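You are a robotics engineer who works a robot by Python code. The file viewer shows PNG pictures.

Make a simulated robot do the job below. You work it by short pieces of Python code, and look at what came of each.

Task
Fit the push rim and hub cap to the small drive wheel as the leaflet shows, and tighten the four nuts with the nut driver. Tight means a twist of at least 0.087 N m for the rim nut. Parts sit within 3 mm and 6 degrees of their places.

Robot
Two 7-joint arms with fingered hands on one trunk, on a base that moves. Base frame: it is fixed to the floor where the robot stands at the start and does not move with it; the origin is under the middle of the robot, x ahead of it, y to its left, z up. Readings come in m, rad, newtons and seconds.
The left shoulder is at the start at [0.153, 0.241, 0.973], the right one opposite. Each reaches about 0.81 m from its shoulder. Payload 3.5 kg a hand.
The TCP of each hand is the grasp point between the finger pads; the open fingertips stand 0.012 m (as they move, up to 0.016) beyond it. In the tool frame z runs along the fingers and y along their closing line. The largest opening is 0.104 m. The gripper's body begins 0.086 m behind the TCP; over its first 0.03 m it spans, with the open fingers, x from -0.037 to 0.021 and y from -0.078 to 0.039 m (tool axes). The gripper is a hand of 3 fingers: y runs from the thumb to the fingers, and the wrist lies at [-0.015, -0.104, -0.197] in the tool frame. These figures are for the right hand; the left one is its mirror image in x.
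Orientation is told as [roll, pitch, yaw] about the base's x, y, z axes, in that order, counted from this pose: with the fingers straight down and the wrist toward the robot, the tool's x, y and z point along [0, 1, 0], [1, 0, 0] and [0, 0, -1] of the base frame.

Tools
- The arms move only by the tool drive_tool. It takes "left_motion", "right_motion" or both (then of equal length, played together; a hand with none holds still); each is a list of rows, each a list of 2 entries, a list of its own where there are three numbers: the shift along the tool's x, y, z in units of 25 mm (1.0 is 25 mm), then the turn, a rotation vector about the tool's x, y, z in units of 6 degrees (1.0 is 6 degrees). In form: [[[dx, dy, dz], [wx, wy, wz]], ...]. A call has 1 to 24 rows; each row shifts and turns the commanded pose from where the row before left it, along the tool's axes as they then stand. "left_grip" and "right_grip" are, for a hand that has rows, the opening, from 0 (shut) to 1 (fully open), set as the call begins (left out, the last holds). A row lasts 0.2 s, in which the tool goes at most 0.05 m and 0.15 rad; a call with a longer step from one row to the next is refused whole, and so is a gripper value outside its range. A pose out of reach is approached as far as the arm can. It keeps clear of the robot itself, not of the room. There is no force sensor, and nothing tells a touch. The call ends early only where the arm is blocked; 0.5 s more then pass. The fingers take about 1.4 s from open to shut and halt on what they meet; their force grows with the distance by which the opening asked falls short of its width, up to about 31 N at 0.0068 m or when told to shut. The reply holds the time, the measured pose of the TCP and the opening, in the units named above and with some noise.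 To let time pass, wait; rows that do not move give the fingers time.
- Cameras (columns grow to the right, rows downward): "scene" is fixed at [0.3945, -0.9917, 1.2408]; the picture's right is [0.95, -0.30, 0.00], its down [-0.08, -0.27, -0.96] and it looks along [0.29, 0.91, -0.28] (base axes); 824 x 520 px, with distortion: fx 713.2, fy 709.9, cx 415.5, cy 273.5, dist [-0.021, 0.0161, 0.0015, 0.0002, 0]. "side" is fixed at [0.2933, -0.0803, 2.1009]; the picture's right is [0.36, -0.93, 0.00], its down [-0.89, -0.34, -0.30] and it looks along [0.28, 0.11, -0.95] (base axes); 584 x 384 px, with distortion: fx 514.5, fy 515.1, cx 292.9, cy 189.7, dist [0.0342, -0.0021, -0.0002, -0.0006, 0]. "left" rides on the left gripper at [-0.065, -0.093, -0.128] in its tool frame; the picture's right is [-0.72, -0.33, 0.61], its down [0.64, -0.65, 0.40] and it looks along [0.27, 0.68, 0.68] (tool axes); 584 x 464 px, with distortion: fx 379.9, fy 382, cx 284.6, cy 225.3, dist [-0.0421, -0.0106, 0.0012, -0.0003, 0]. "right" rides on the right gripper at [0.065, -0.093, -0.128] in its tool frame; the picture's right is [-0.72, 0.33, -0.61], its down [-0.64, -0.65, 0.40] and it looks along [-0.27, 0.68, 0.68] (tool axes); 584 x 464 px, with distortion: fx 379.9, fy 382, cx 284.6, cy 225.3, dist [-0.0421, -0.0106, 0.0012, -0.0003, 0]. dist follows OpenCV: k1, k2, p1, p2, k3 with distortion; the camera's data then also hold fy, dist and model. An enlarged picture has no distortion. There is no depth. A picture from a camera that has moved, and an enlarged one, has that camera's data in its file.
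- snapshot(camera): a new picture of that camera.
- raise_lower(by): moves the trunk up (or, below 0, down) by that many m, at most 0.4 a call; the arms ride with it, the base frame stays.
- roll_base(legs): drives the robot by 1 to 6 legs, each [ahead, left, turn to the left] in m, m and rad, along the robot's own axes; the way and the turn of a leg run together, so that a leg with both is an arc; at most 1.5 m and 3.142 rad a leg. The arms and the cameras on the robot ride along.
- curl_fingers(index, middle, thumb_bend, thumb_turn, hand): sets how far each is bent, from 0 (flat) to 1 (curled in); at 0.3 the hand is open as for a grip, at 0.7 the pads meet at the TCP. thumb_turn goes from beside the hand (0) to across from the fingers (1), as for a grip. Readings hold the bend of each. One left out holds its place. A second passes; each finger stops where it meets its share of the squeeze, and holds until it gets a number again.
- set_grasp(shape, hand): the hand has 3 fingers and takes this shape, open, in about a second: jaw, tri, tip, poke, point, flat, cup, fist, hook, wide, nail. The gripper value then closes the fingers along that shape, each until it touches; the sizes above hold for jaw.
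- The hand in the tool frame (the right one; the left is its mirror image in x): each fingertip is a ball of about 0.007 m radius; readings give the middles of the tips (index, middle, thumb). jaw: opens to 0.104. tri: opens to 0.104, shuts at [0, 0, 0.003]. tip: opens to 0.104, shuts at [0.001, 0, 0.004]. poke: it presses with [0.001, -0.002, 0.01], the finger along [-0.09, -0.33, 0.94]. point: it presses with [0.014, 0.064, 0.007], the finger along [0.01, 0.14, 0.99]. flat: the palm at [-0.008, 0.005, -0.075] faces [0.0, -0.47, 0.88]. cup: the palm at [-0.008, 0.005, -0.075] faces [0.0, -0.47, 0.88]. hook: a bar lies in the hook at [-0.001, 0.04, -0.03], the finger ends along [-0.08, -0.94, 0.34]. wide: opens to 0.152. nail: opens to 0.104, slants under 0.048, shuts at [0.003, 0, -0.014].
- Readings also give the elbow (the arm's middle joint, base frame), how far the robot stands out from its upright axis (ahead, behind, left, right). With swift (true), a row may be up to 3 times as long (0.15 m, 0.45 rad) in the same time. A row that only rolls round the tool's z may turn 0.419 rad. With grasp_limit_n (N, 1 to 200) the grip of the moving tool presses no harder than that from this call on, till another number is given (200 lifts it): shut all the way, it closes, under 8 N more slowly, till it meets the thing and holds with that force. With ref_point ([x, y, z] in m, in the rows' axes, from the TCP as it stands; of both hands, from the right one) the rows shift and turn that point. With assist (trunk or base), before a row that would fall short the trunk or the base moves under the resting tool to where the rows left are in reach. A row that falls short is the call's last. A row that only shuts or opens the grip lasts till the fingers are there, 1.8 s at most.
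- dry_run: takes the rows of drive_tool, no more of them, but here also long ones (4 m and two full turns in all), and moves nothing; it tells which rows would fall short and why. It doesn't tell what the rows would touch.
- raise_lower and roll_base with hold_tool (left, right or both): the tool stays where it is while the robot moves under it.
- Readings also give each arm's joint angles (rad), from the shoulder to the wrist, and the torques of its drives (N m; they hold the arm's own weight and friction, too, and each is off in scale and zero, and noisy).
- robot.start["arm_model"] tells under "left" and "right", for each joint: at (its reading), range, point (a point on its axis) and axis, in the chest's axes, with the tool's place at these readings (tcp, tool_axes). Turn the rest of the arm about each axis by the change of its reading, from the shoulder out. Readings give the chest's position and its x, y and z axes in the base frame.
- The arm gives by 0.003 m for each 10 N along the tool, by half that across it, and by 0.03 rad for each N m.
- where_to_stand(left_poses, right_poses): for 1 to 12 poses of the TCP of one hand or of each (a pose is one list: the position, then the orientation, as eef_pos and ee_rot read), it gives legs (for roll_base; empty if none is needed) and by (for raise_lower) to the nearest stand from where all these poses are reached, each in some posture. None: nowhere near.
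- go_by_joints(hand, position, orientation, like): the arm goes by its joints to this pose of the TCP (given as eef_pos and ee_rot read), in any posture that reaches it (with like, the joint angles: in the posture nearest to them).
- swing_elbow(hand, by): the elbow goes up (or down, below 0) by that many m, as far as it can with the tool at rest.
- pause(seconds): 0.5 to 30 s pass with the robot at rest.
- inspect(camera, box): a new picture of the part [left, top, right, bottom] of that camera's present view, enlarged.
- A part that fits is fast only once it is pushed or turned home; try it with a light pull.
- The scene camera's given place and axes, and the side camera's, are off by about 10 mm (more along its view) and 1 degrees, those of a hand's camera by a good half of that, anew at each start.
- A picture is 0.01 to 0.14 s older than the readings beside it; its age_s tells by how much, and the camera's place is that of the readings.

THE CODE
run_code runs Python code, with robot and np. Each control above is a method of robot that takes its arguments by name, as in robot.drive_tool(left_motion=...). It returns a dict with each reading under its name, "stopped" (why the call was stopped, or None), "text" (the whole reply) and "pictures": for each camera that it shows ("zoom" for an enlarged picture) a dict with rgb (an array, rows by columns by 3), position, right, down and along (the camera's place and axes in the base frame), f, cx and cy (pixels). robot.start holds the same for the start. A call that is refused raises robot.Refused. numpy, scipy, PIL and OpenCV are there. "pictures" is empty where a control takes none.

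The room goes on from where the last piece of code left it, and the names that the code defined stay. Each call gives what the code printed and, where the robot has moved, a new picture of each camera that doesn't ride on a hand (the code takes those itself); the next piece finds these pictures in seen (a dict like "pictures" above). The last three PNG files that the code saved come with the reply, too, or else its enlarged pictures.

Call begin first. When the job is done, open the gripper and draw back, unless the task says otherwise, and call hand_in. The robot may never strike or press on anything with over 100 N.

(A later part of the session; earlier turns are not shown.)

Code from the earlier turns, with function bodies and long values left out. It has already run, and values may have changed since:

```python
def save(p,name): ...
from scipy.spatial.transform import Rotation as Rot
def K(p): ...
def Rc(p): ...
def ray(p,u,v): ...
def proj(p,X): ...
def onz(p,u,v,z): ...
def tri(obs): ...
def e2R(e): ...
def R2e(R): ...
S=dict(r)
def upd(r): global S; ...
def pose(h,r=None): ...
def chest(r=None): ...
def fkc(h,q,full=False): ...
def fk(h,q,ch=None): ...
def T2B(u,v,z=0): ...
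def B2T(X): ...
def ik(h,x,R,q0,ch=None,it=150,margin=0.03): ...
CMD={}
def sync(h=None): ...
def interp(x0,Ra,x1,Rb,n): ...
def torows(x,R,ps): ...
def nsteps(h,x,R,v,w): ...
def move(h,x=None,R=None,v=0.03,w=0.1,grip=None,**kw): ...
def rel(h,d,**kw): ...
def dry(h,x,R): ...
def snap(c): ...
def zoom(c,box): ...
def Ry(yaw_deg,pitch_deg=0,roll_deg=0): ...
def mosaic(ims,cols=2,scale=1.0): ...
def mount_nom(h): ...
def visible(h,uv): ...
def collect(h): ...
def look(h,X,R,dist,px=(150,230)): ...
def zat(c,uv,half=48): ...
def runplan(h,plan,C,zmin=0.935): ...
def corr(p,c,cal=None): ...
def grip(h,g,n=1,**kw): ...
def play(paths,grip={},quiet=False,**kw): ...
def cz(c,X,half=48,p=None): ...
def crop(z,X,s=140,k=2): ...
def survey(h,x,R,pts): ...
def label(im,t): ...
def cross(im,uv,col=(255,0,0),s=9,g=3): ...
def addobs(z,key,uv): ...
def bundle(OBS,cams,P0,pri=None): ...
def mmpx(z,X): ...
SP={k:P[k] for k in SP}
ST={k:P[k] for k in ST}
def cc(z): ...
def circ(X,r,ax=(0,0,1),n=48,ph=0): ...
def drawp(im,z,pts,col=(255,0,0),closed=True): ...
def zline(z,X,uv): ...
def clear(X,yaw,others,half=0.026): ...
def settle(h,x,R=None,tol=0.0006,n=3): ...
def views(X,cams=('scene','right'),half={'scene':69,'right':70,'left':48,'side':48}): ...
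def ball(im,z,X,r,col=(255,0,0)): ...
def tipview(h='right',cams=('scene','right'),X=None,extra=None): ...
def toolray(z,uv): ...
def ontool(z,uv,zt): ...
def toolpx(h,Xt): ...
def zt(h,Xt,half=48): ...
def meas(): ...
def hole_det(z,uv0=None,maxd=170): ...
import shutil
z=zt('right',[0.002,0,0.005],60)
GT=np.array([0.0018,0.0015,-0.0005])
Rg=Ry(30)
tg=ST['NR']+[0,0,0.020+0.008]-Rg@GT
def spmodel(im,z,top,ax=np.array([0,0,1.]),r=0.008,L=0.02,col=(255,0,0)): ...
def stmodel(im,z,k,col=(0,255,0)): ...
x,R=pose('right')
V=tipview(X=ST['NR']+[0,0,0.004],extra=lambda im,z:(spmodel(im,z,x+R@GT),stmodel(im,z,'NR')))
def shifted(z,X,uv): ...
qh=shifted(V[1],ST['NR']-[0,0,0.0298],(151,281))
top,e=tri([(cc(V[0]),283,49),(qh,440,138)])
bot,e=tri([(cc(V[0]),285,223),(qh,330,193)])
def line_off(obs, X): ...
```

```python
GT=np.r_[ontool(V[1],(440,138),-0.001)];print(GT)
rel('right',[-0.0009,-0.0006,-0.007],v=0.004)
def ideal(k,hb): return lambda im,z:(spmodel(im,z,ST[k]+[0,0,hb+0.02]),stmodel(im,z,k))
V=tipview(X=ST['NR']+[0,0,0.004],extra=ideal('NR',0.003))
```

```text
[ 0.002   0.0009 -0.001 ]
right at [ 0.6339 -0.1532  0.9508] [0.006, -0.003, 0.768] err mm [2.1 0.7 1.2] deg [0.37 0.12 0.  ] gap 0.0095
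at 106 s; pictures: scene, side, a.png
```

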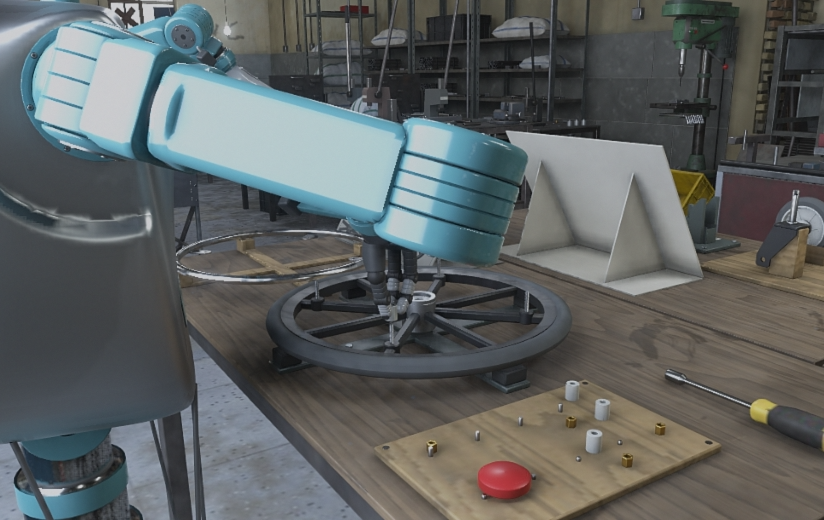

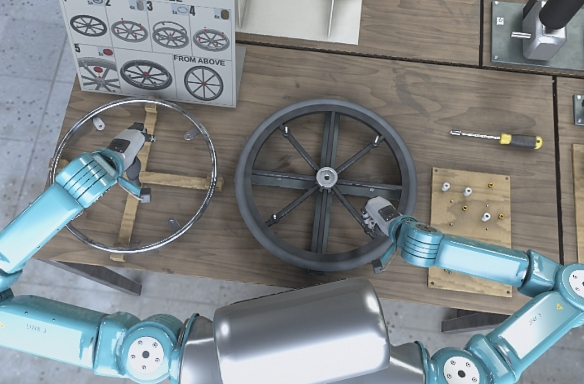

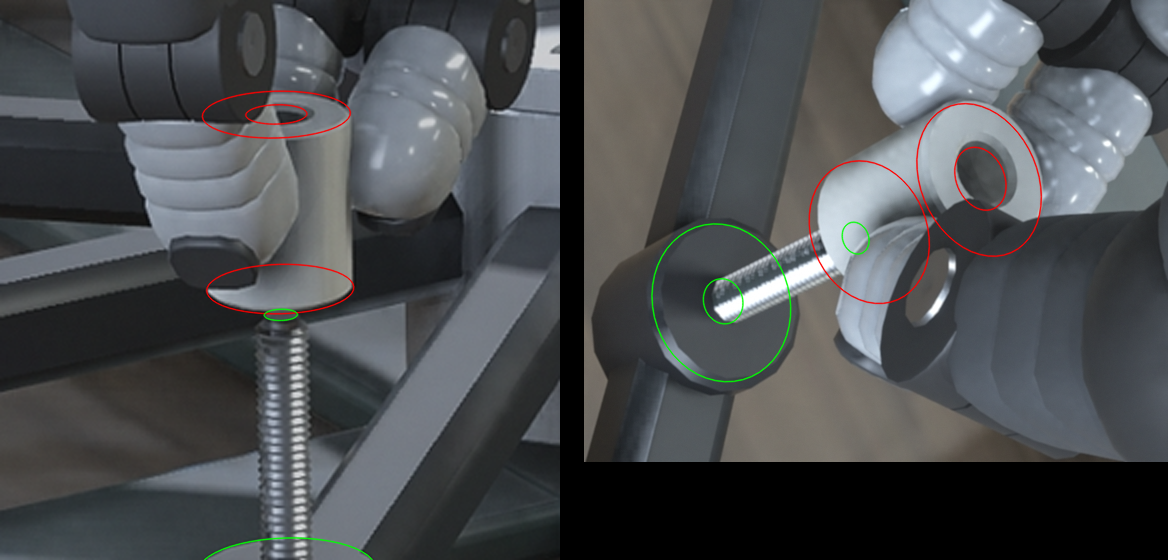

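```python
rel('right',[0,0,-0.012],v=0.002);print(S['right_fingertips'])
V=tipview(X=ST['NR']+[0,0,-0.004],extra=ideal('NR',-0.009))
```

```text
right at [ 0.6316 -0.1521  0.9383] [0.006, -0.003, 0.768] err mm [-0.2  1.8  0.7] deg [0.37 0.12 0.  ] gap 0.0096
[[0.0092, 0.0121, 0.0027], [-0.008, 0.0099, 0.004], [-0.0003, -0.0118, 0.0029]]
at 108 s; pictures: scene, side, a.png
```

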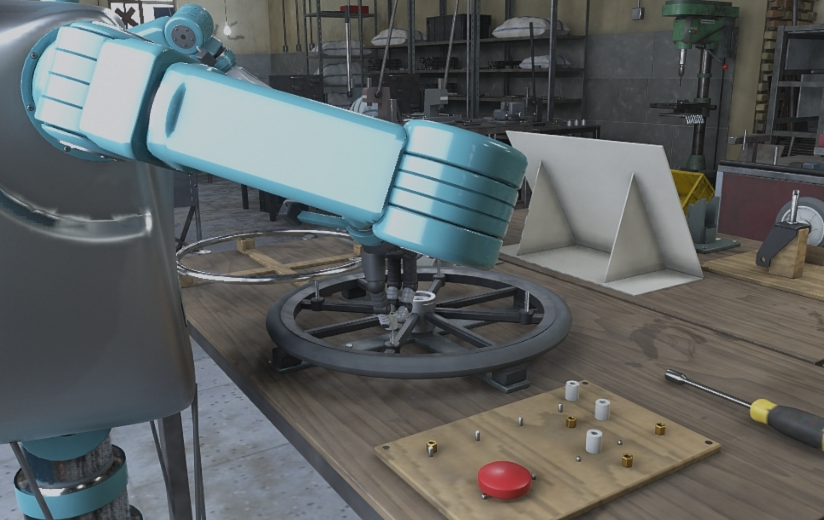

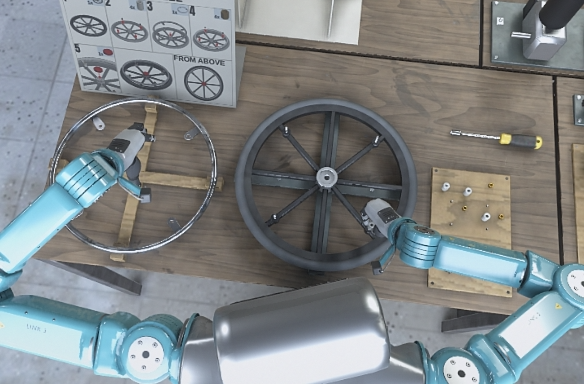

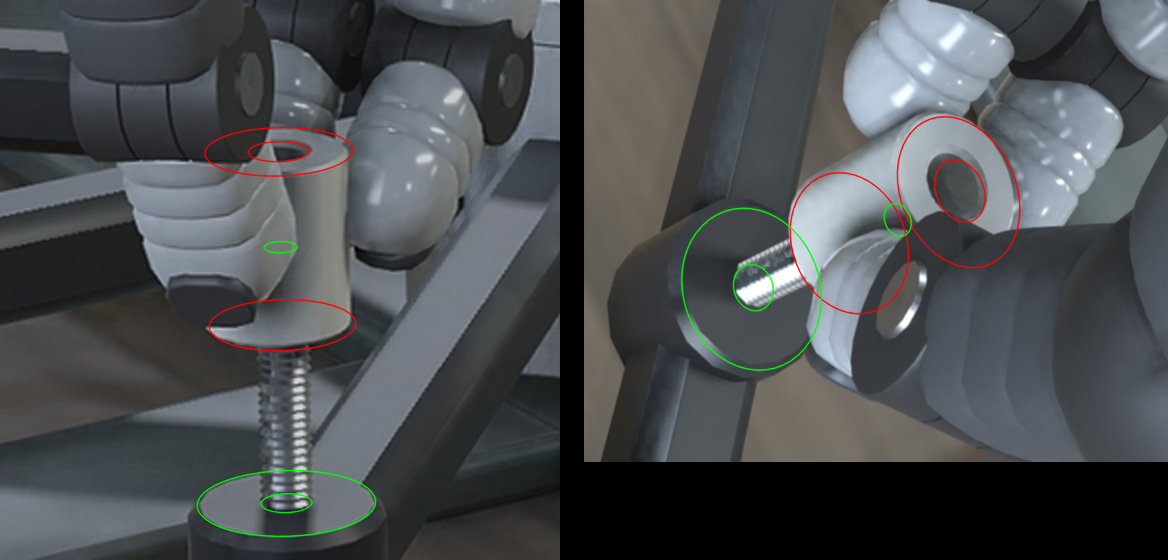

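```python
rel('right',[0.0004,0,-0.0215],v=0.003);print(S['right_fingertips'])
V=tipview(X=ST['NR']+[0,0,-0.014],extra=ideal('NR',-0.0298));shutil.copy('a.png','b.png')
grip('right',0.30);rel('right',[0,0,0.05],v=0.012)
V=tipview(X=ST['NR']+[0,0,-0.014],extra=ideal('NR',-0.0298))
```

```text
right at [ 0.6323 -0.1525  0.9188] [0.006, -0.003, 0.768] err mm [0.1 1.4 2.7] deg [0.37 0.12 0.  ] gap 0.0095
[[0.0092, 0.0121, 0.0027], [-0.008, 0.0099, 0.004], [-0.0003, -0.0118, 0.0029]]
right at [ 0.6331 -0.1531  0.9678] [0.006, -0.003, 0.768] err mm [0.9 0.8 1.7] deg [0.37 0.12 0.  ] gap 0.0309
at 113 s; pictures: scene, side, b.png, a.png
```

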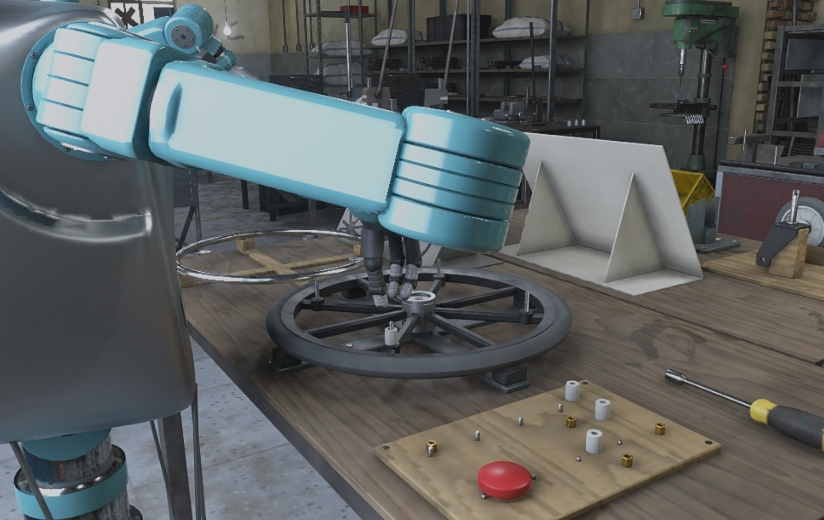

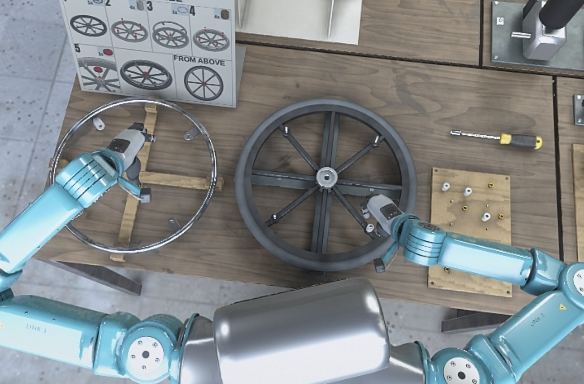

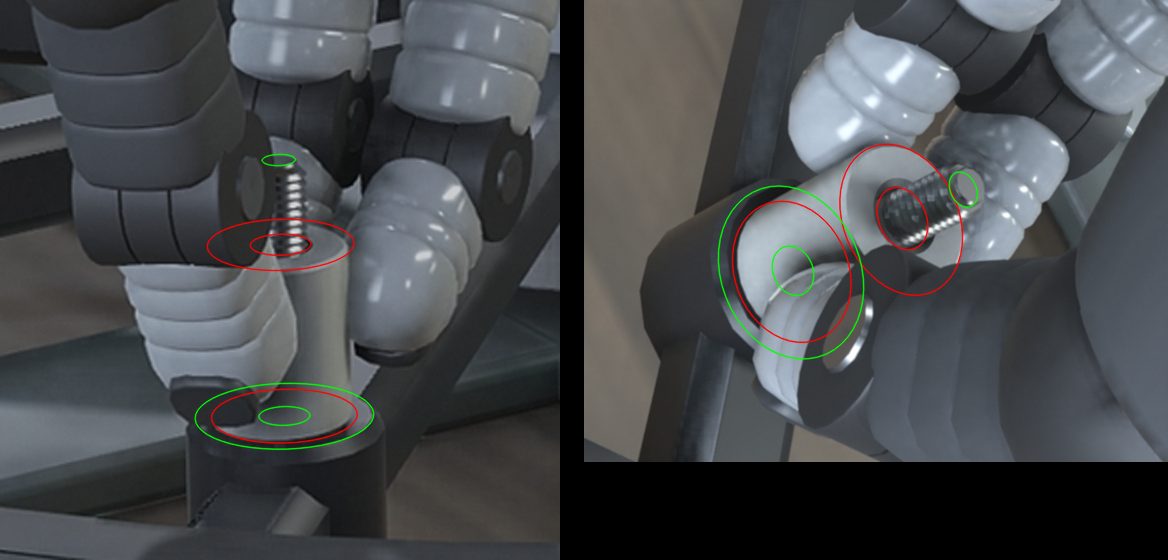

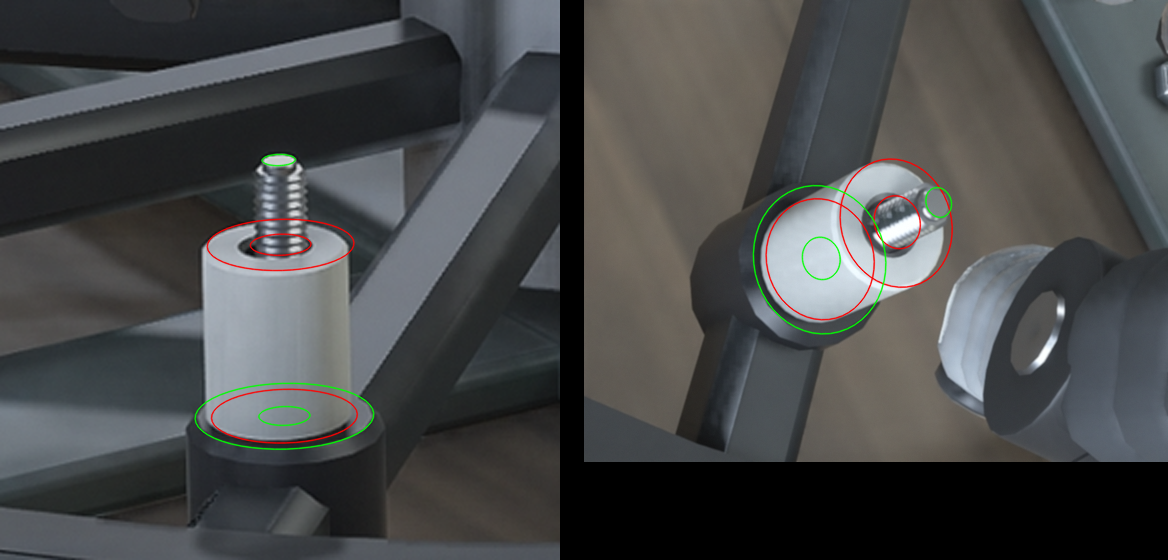

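```python
def pick_spacer(k,yaw):
    h='right';Rg=Ry(yaw);G=np.array([0.002,0.001,0.0]);tg=SP[k]-Rg@G
    move(h,np.r_[CMD[h][0][:2],max(CMD[h][0][2],0.975)],grip=0.30,quiet=True)
    move(h,np.r_[tg[:2],0.975],Rg,quiet=True);move(h,tg+[0,0,0.018],Rg,v=0.015,quiet=True)
    rel(h,[0,0,-0.008],v=0.004,quiet=True);rel(h,[0,0,-0.010],v=0.004)
    for i in range(3):
        zz=pose(h)[0][2]-SP[k][2]
        z=zt(h,[0.002,0,0]);e=hole_det(z)
        if e is None: raise RuntimeError('no hole')
        p=ontool(z,e[0],0.5*(zz+0.0005));d=p[:2]-G[:2];print('spacer in tool',p*1e3)
        if np.linalg.norm(d)<0.0008:break
        rel(h,Rg@np.r_[d*0.8,0],quiet=True)
    grip(h,0.0,grasp_limit_n=6);upd(robot.pause(seconds=0.5));print(S['right_finger_gap'],S['right_fingertips'])
    rel(h,[0,0,0.024],v=0.008,quiet=True);move(h,np.r_[CMD[h][0][:2],0.98],quiet=True)
def hover_spacer(k,yaw=30):
    Rg=Ry(yaw);tg=ST[k]+[0,0,0.020+0.004]-Rg@GT
    move('right',np.r_[tg[:2],0.98],Rg,quiet=True);move('right',tg+[0,0,0.008],Rg,v=0.008,quiet=True);move('right',tg,Rg,v=0.004)
    return tipview(X=ST[k]+[0,0,0.004],extra=ideal(k,0.004))
pick_spacer('sp3',60);V=hover_spacer('FR')
```

```text
right at [ 0.7739 -0.4163  0.8769] [0.001, -0.006, 1.287] err mm [-0.8 -1.4 -1.2] deg [ 0.35 -0.04 -0.26] gap 0.0308
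spacer in tool [ 2.1187  0.8711 -0.3375]
0.0083 [[0.0089, 0.0103, 0.0038], [-0.008, 0.0101, 0.0027], [-0.0002, -0.0134, 0.0031]]
right at [ 0.8566 -0.0974  0.9518] [0.007, 0.003, 0.771] err mm [ 1.1 -0.3  0. ] deg [0.17 0.4  0.17] gap 0.0087
at 128 s; pictures: scene, side, a.png
```

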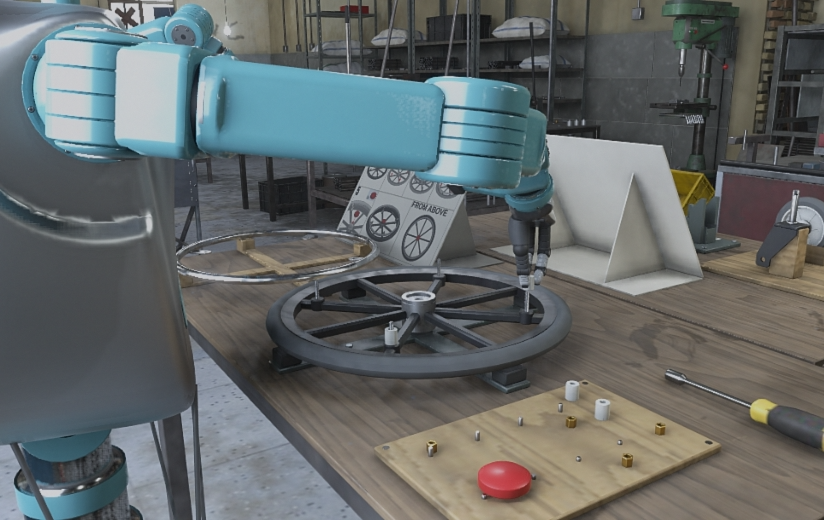

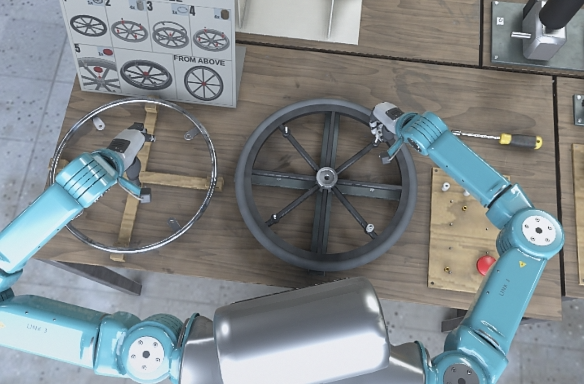

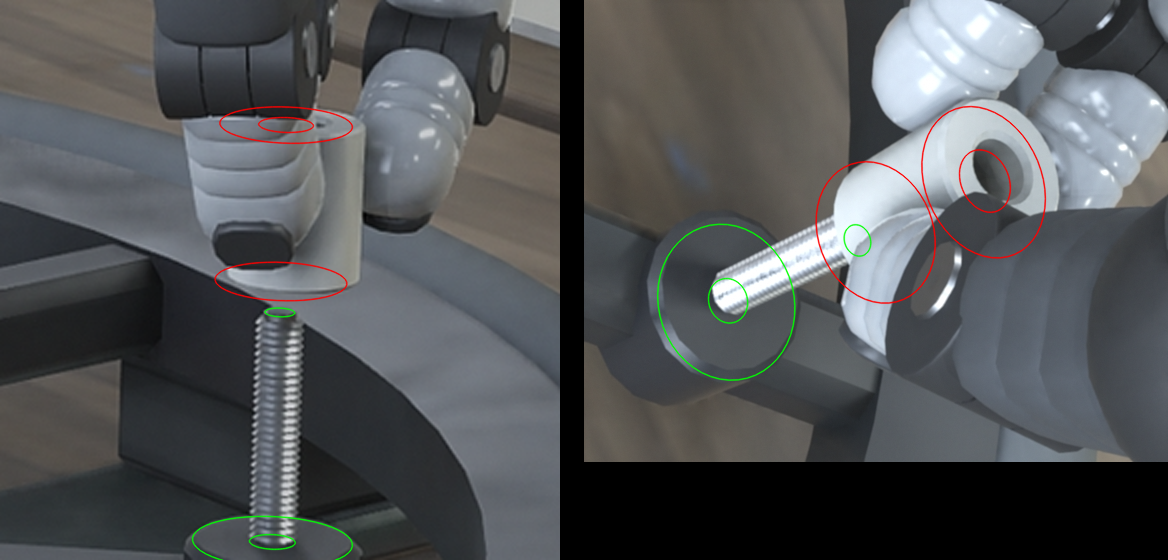

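```python
def off_from(k,V,hb,ds,dh,dstud):
    # pixel offsets of the real part from its ideal overlay: ds scene, dh hand; dstud = real stud from its overlay in the hand view
    X=ST[k]+[0,0,hb];B=ST[k]-[0,0,0.015]
    qh=shifted(V[1],B,proj(cc(V[1]),B)+dstud)
    o=[(cc(V[0]),*(proj(cc(V[0]),X)+ds)),(qh,*(proj(cc(V[1]),X)+dh))]
    P_,e=tri(o);print('offset mm',(P_-X)*1e3,e,'planes',line_off(o,ST[k])[0]);return P_-X
d=off_from('FR',V,0.004,(13,-7),(16,-9),(2,-4))
rel('right',-d-[0,0,0.001],v=0.004)
V=tipview(X=ST['FR']+[0,0,0.004],extra=ideal('FR',0.003))
```

```text
offset mm [1.7054 0.1002 0.6263] [0.0001, 0.0001] planes [1.8262 0.1586]
right at [ 0.8536 -0.0968  0.9519] [0.007, 0.001, 0.771] err mm [-0.2  0.4  1.8] deg [0.25 0.32 0.17] gap 0.0089
at 129 s; pictures: scene, side, a.png
```

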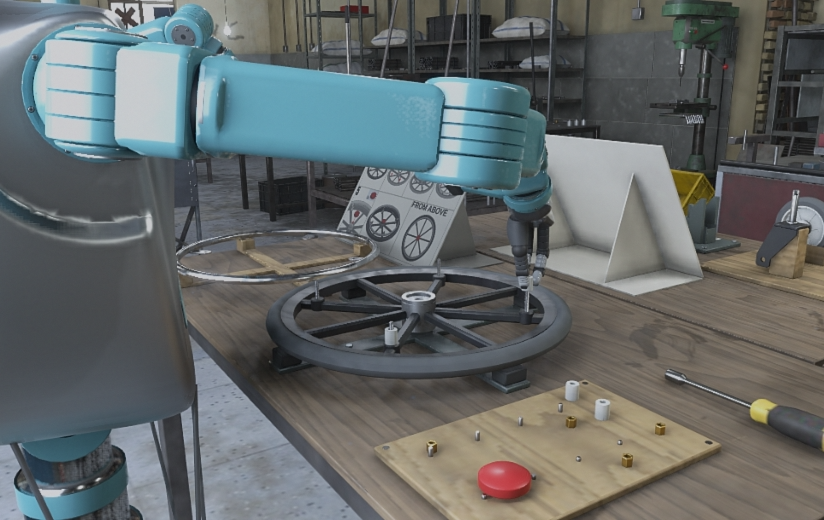

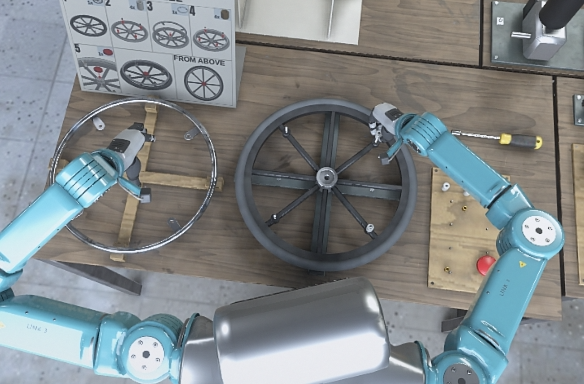

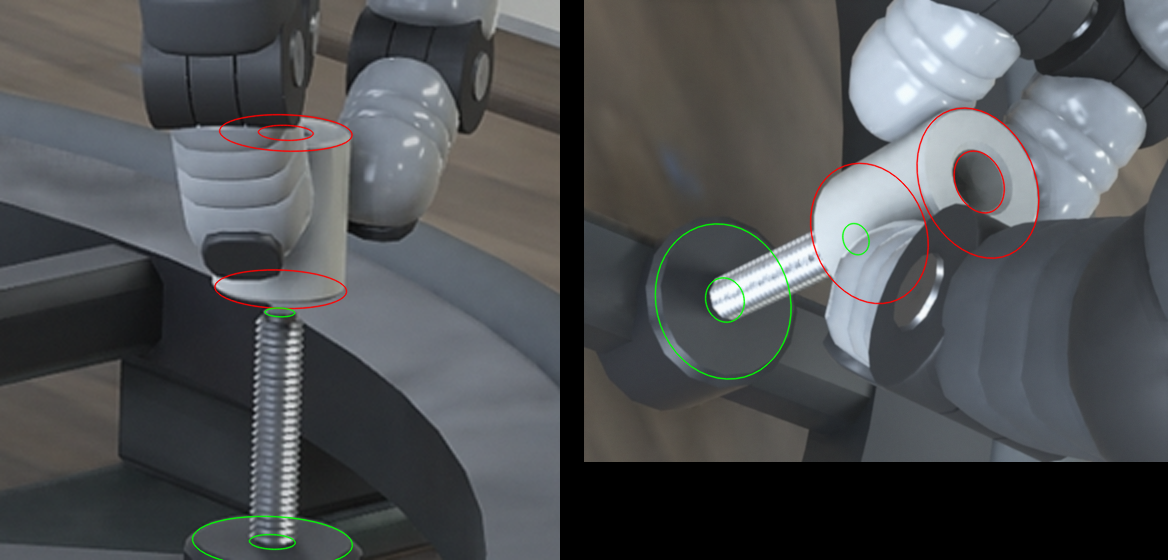

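```python
rel('right',[0.0002,0,-0.012],v=0.002);print(S['right_fingertips'])
V=tipview(X=ST['FR']+[0,0,-0.004],extra=ideal('FR',-0.009))
```

```text
right at [ 0.854  -0.0961  0.9383] [0.007, 0.001, 0.771] err mm [0.  1.1 0.2] deg [0.25 0.32 0.17] gap 0.0088
[[0.009, 0.009, 0.0041], [-0.0088, 0.0102, 0.0037], [-0.001, -0.0118, 0.003]]
at 131 s; pictures: scene, side, a.png
```

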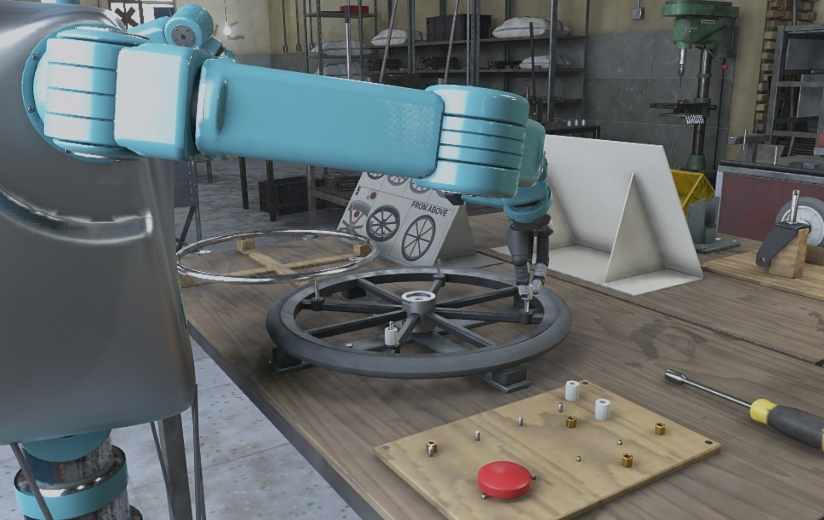

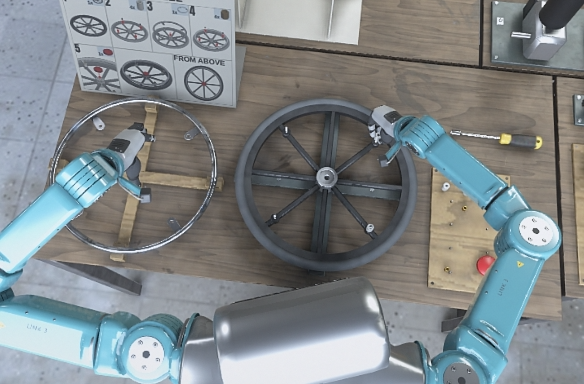

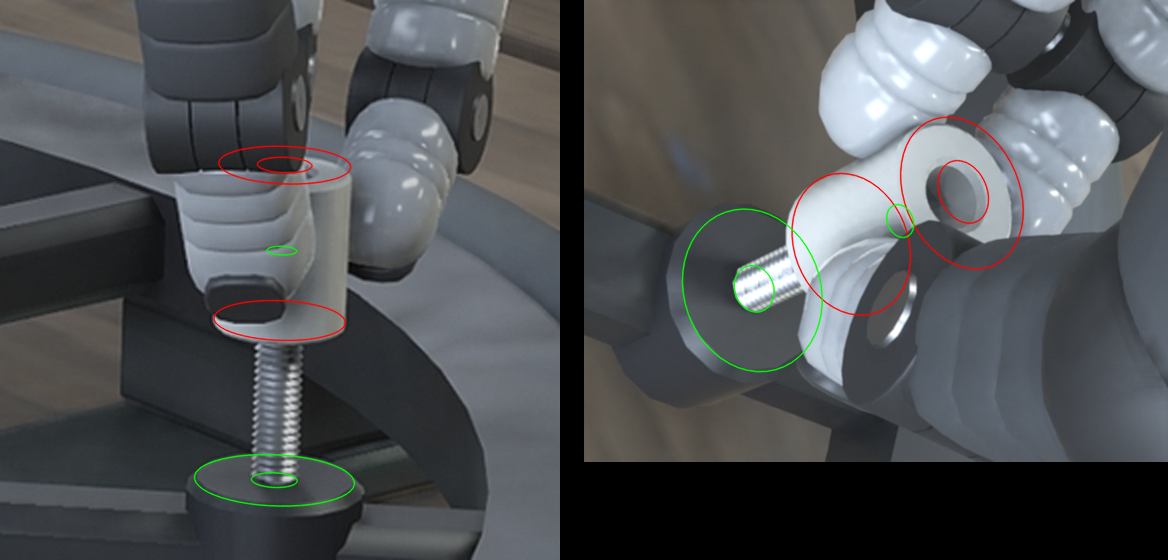

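```python
def finish_spacer(k,dz=-0.0212):
    rel('right',[0,0,dz],v=0.003);grip('right',0.30);rel('right',[0,0,0.05],v=0.012,quiet=True)
    tipview(X=ST[k]+[0,0,-0.014],extra=ideal(k,-0.0298));shutil.copy('a.png','b.png')
finish_spacer('FR',-0.0205)
GT=np.array([0.0015,0.0012,-0.001])
pick_spacer('sp2',40);V=hover_spacer('FL')
```

```text
right at [ 0.8554 -0.096   0.9187] [0.007, 0.001, 0.771] err mm [1.4 1.2 1.1] deg [0.25 0.32 0.17] gap 0.0089
right at [ 0.8216 -0.3539  0.8783] [0.003, -0.004, 0.947] err mm [-0.1  2.2  0.2] deg [0.29 0.   0.26] gap 0.0299
spacer in tool [ 0.9018 -0.765   0.3456]
spacer in tool [2.1616 1.1014 0.3956]
0.0076 [[0.009, 0.011, 0.005], [-0.0094, 0.0092, 0.0027], [0.0007, -0.0135, 0.0033]]
right at [0.7994 0.1264 0.9536] [0.004, -0.001, 0.773] err mm [-0.2  0.8  2.2] deg [0.2  0.12 0.29] gap 0.007
at 153 s; pictures: scene, side, b.png, a.png
```

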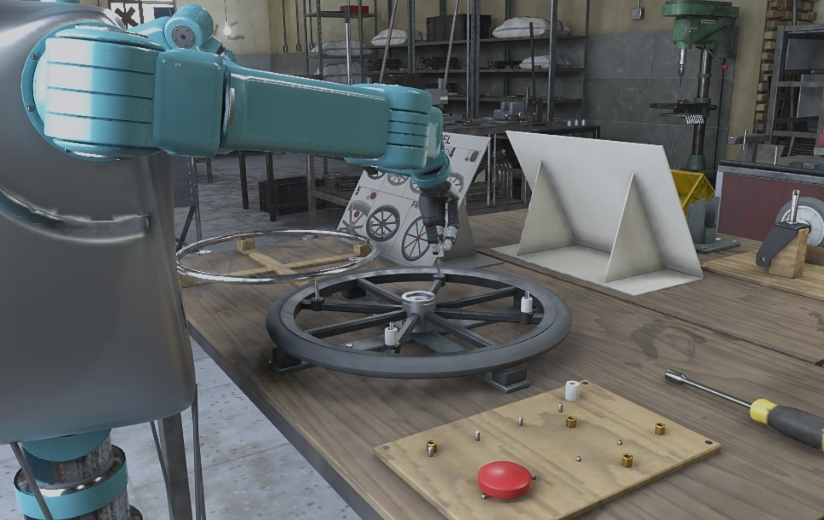

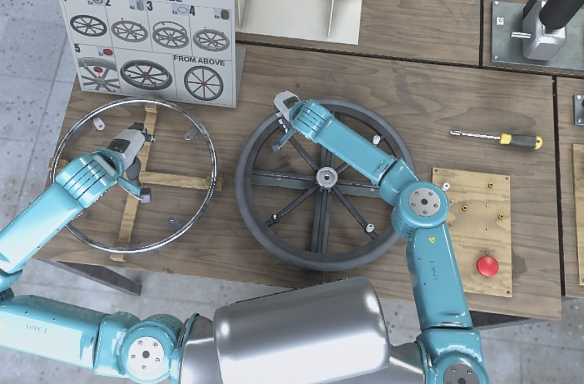

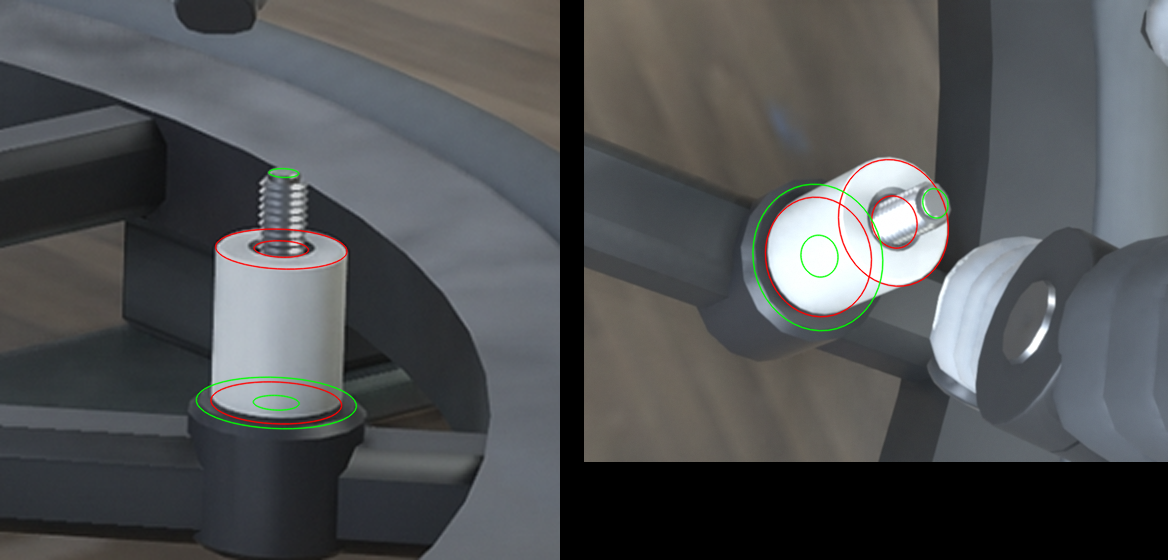

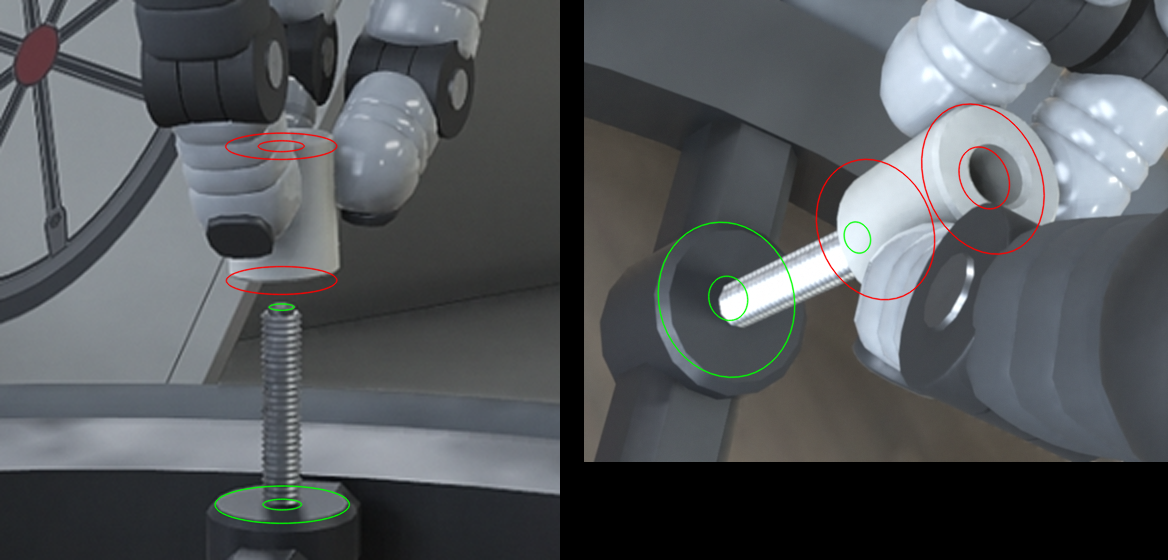

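```python
db=off_from('FL',V,0.004,(3,-12),(20,2),(7,5));dt=off_from('FL',V,0.024,(-4,-6),(11,-4),(7,5))
def align(h,bot,top,target,gain=1.0,v=0.004):
    ax=(top-bot)/np.linalg.norm(top-bot);w=np.cross(ax,[0,0,1.]);print('tilt deg',np.degrees(w))
    dR=Rot.from_rotvec(w*gain).as_matrix();x,R=CMD[h]
    move(h,target+dR@(x-bot),dR@R,v=v,w=0.03)
align('right',ST['FL']+[0,0,0.004]+db,ST['FL']+[0,0,0.024]+dt,ST['FL']+[0,0,0.003],0.85)
V=tipview(X=ST['FL']+[0,0,0.004],extra=ideal('FL',0.003))
```

```text
offset mm [ 0.4147 -0.1691  1.8053] [0.0, 0.0] planes [ 0.4037 -0.174 ]
offset mm [-0.1925  0.8037  0.8355] [0.0002, 0.0002] planes [-0.3437  0.7355]
tilt deg [ 2.9236  1.8249 -0.    ]
right at [0.8007 0.1259 0.9506] [0.05, -0.013, 0.769] err mm [1.1 0.8 2. ] deg [ 0.09 -0.1   0.08] gap 0.007
at 153 s; pictures: scene, side, a.png
```

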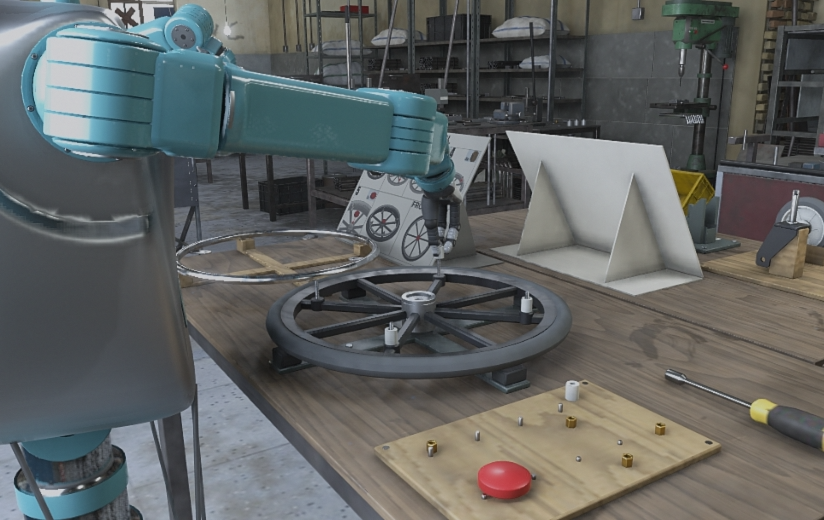

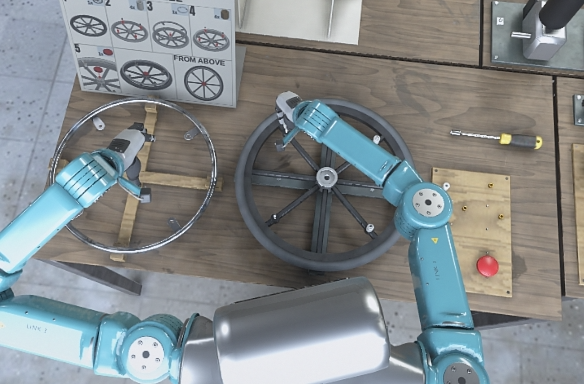

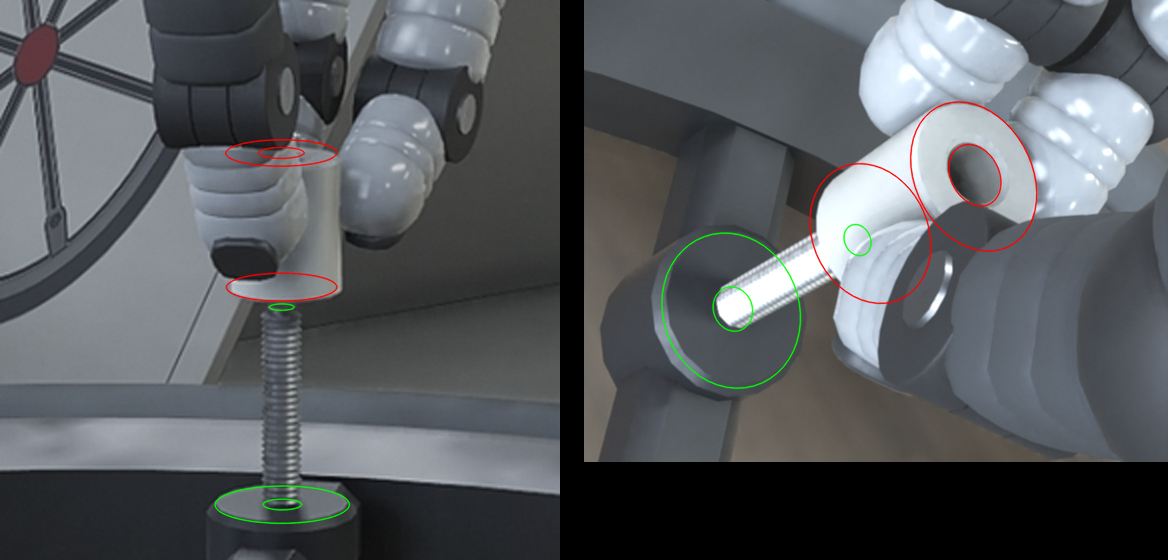

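```python
d=off_from('FL',V,0.003,(4,2),(5,1),(0,-1))
rel('right',np.r_[-d[:2],0],quiet=True)
rel('right',[0,0,-0.012],v=0.002);print(S['right_fingertips'])
V=tipview(X=ST['FL']+[0,0,-0.004],extra=ideal('FL',-0.009))
```

```text
offset mm [ 0.601  -0.3035 -0.212 ] [0.0001, 0.0001] planes [ 0.4818 -0.3677]
right at [0.7999 0.1272 0.9377] [0.05, -0.009, 0.772] err mm [0.9 1.8 1.1] deg [-0.07  0.07  0.25] gap 0.007
[[0.0085, 0.0116, 0.0047], [-0.0094, 0.0092, 0.0027], [-0.0014, -0.0126, 0.0029]]
at 156 s; pictures: scene, side, a.png
```

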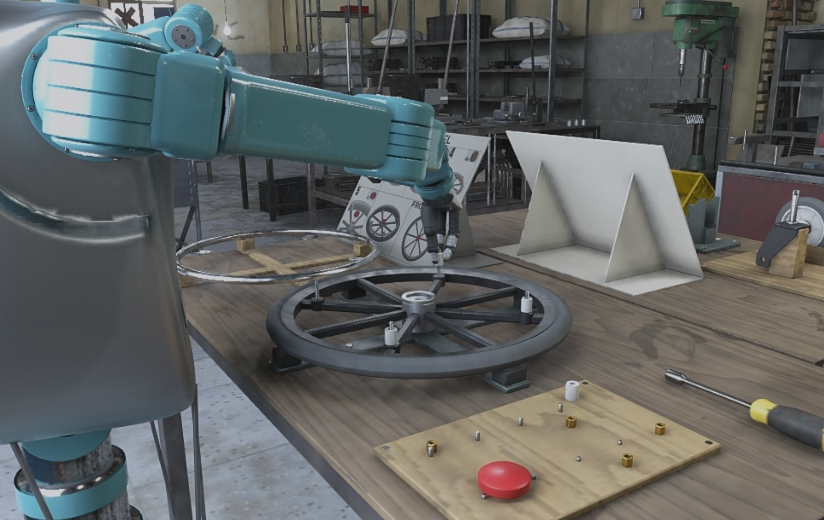

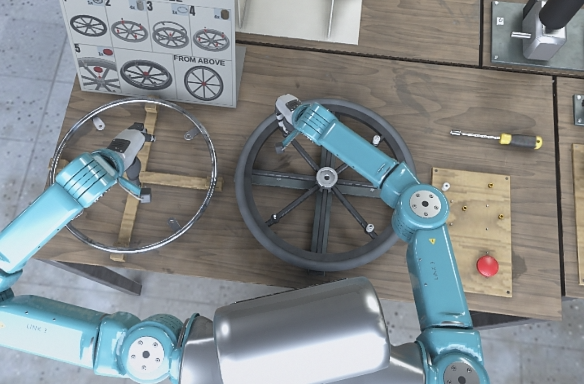

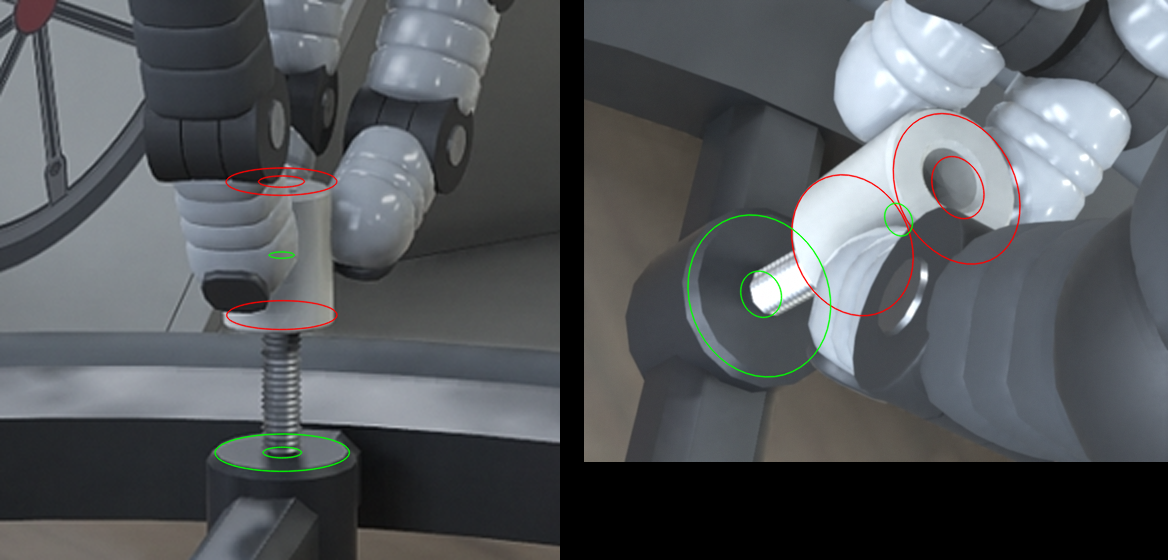

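```python
rel('right',[0.0005,-0.0003,0],quiet=True)
finish_spacer('FL',-0.0208)
pick_spacer('sp1',55);V=hover_spacer('NL',35)
```

```text
right at [0.7986 0.1262 0.9184] [0.051, -0.013, 0.769] err mm [-0.9  1.1  2.6] deg [ 0.13 -0.06  0.08] gap 0.0068
right at [ 0.817  -0.2998  0.8783] [0.0, -0.007, 1.203] err mm [1.6 0.9 0.1] deg [ 0.37 -0.14 -0.07] gap 0.0304
spacer in tool [ 2.3148 -1.5421  0.3132]
spacer in tool [2.3786 0.7713 0.6632]
0.0099 [[0.0095, 0.0139, 0.004], [-0.008, 0.0116, 0.0041], [0.0009, -0.0116, 0.0026]]
right at [0.5781 0.0695 0.953 ] [0.003, -0.002, 0.861] err mm [ 0.6 -0.4  1.5] deg [0.2  0.06 0.33] gap 0.0092
at 179 s; pictures: scene, side, b.png, a.png
```

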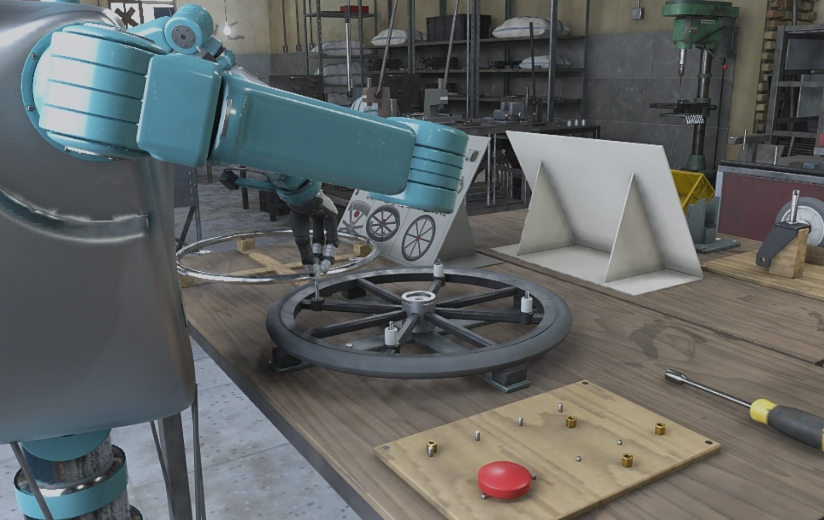

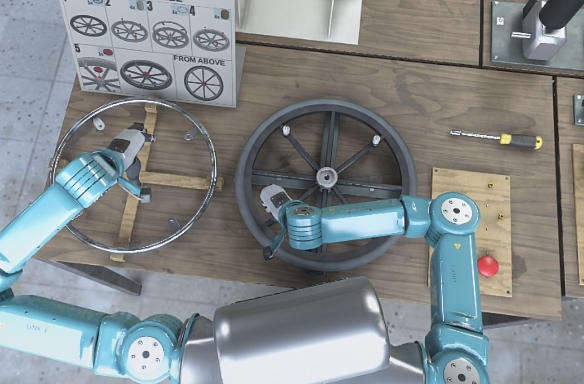

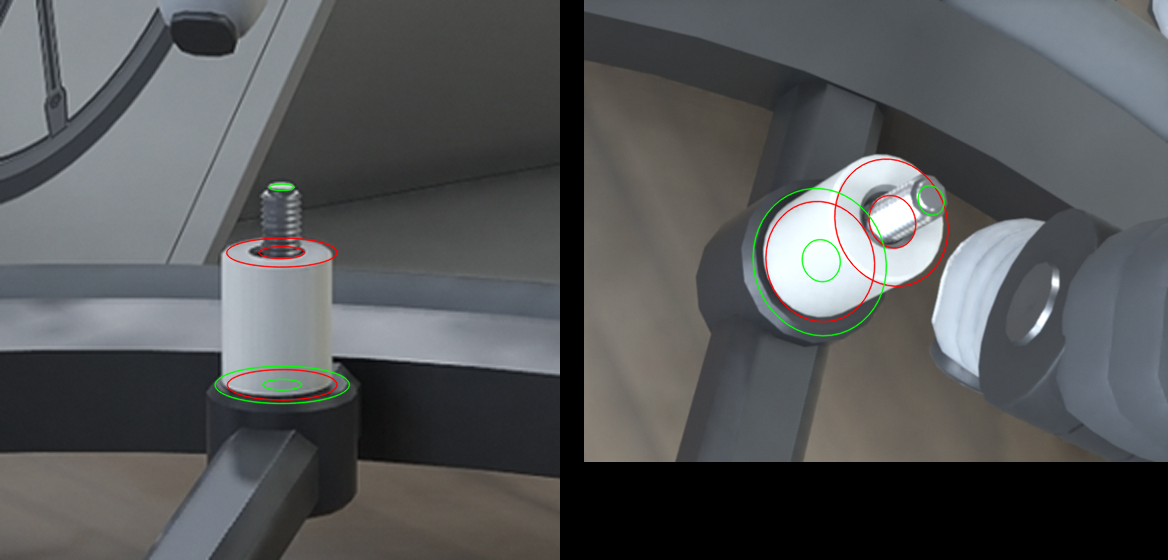

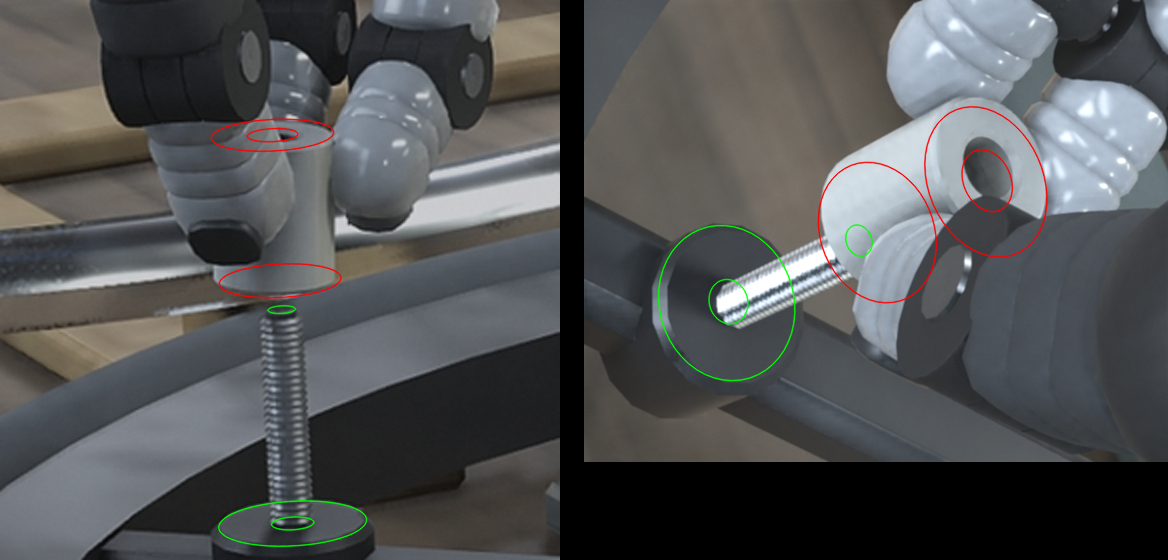

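```python
db=off_from('NL',V,0.004,(-5,2),(0,-12),(3,4));dt=off_from('NL',V,0.024,(-2,2),(1,-13),(3,4))
align('right',ST['NL']+[0,0,0.004]+db,ST['NL']+[0,0,0.024]+dt,ST['NL']+[0,0,0.003],0.85)
V=tipview(X=ST['NL']+[0,0,0.004],extra=ideal('NL',0.003))
```

```text
offset mm [-0.0595  1.9204 -0.5404] [0.0004, 0.0004] planes [-0.3769  1.7543]
offset mm [ 0.283   1.9557 -0.5731] [0.0003, 0.0003] planes [0.0376 1.8319]
tilt deg [ 0.1012 -0.9827  0.    ]
right at [0.5783 0.0686 0.9517] [-0.008, -0.012, 0.855] err mm [1.  0.7 0.7] deg [ 0.13  0.04 -0.01] gap 0.0092
at 180 s; pictures: scene, side, a.png
```

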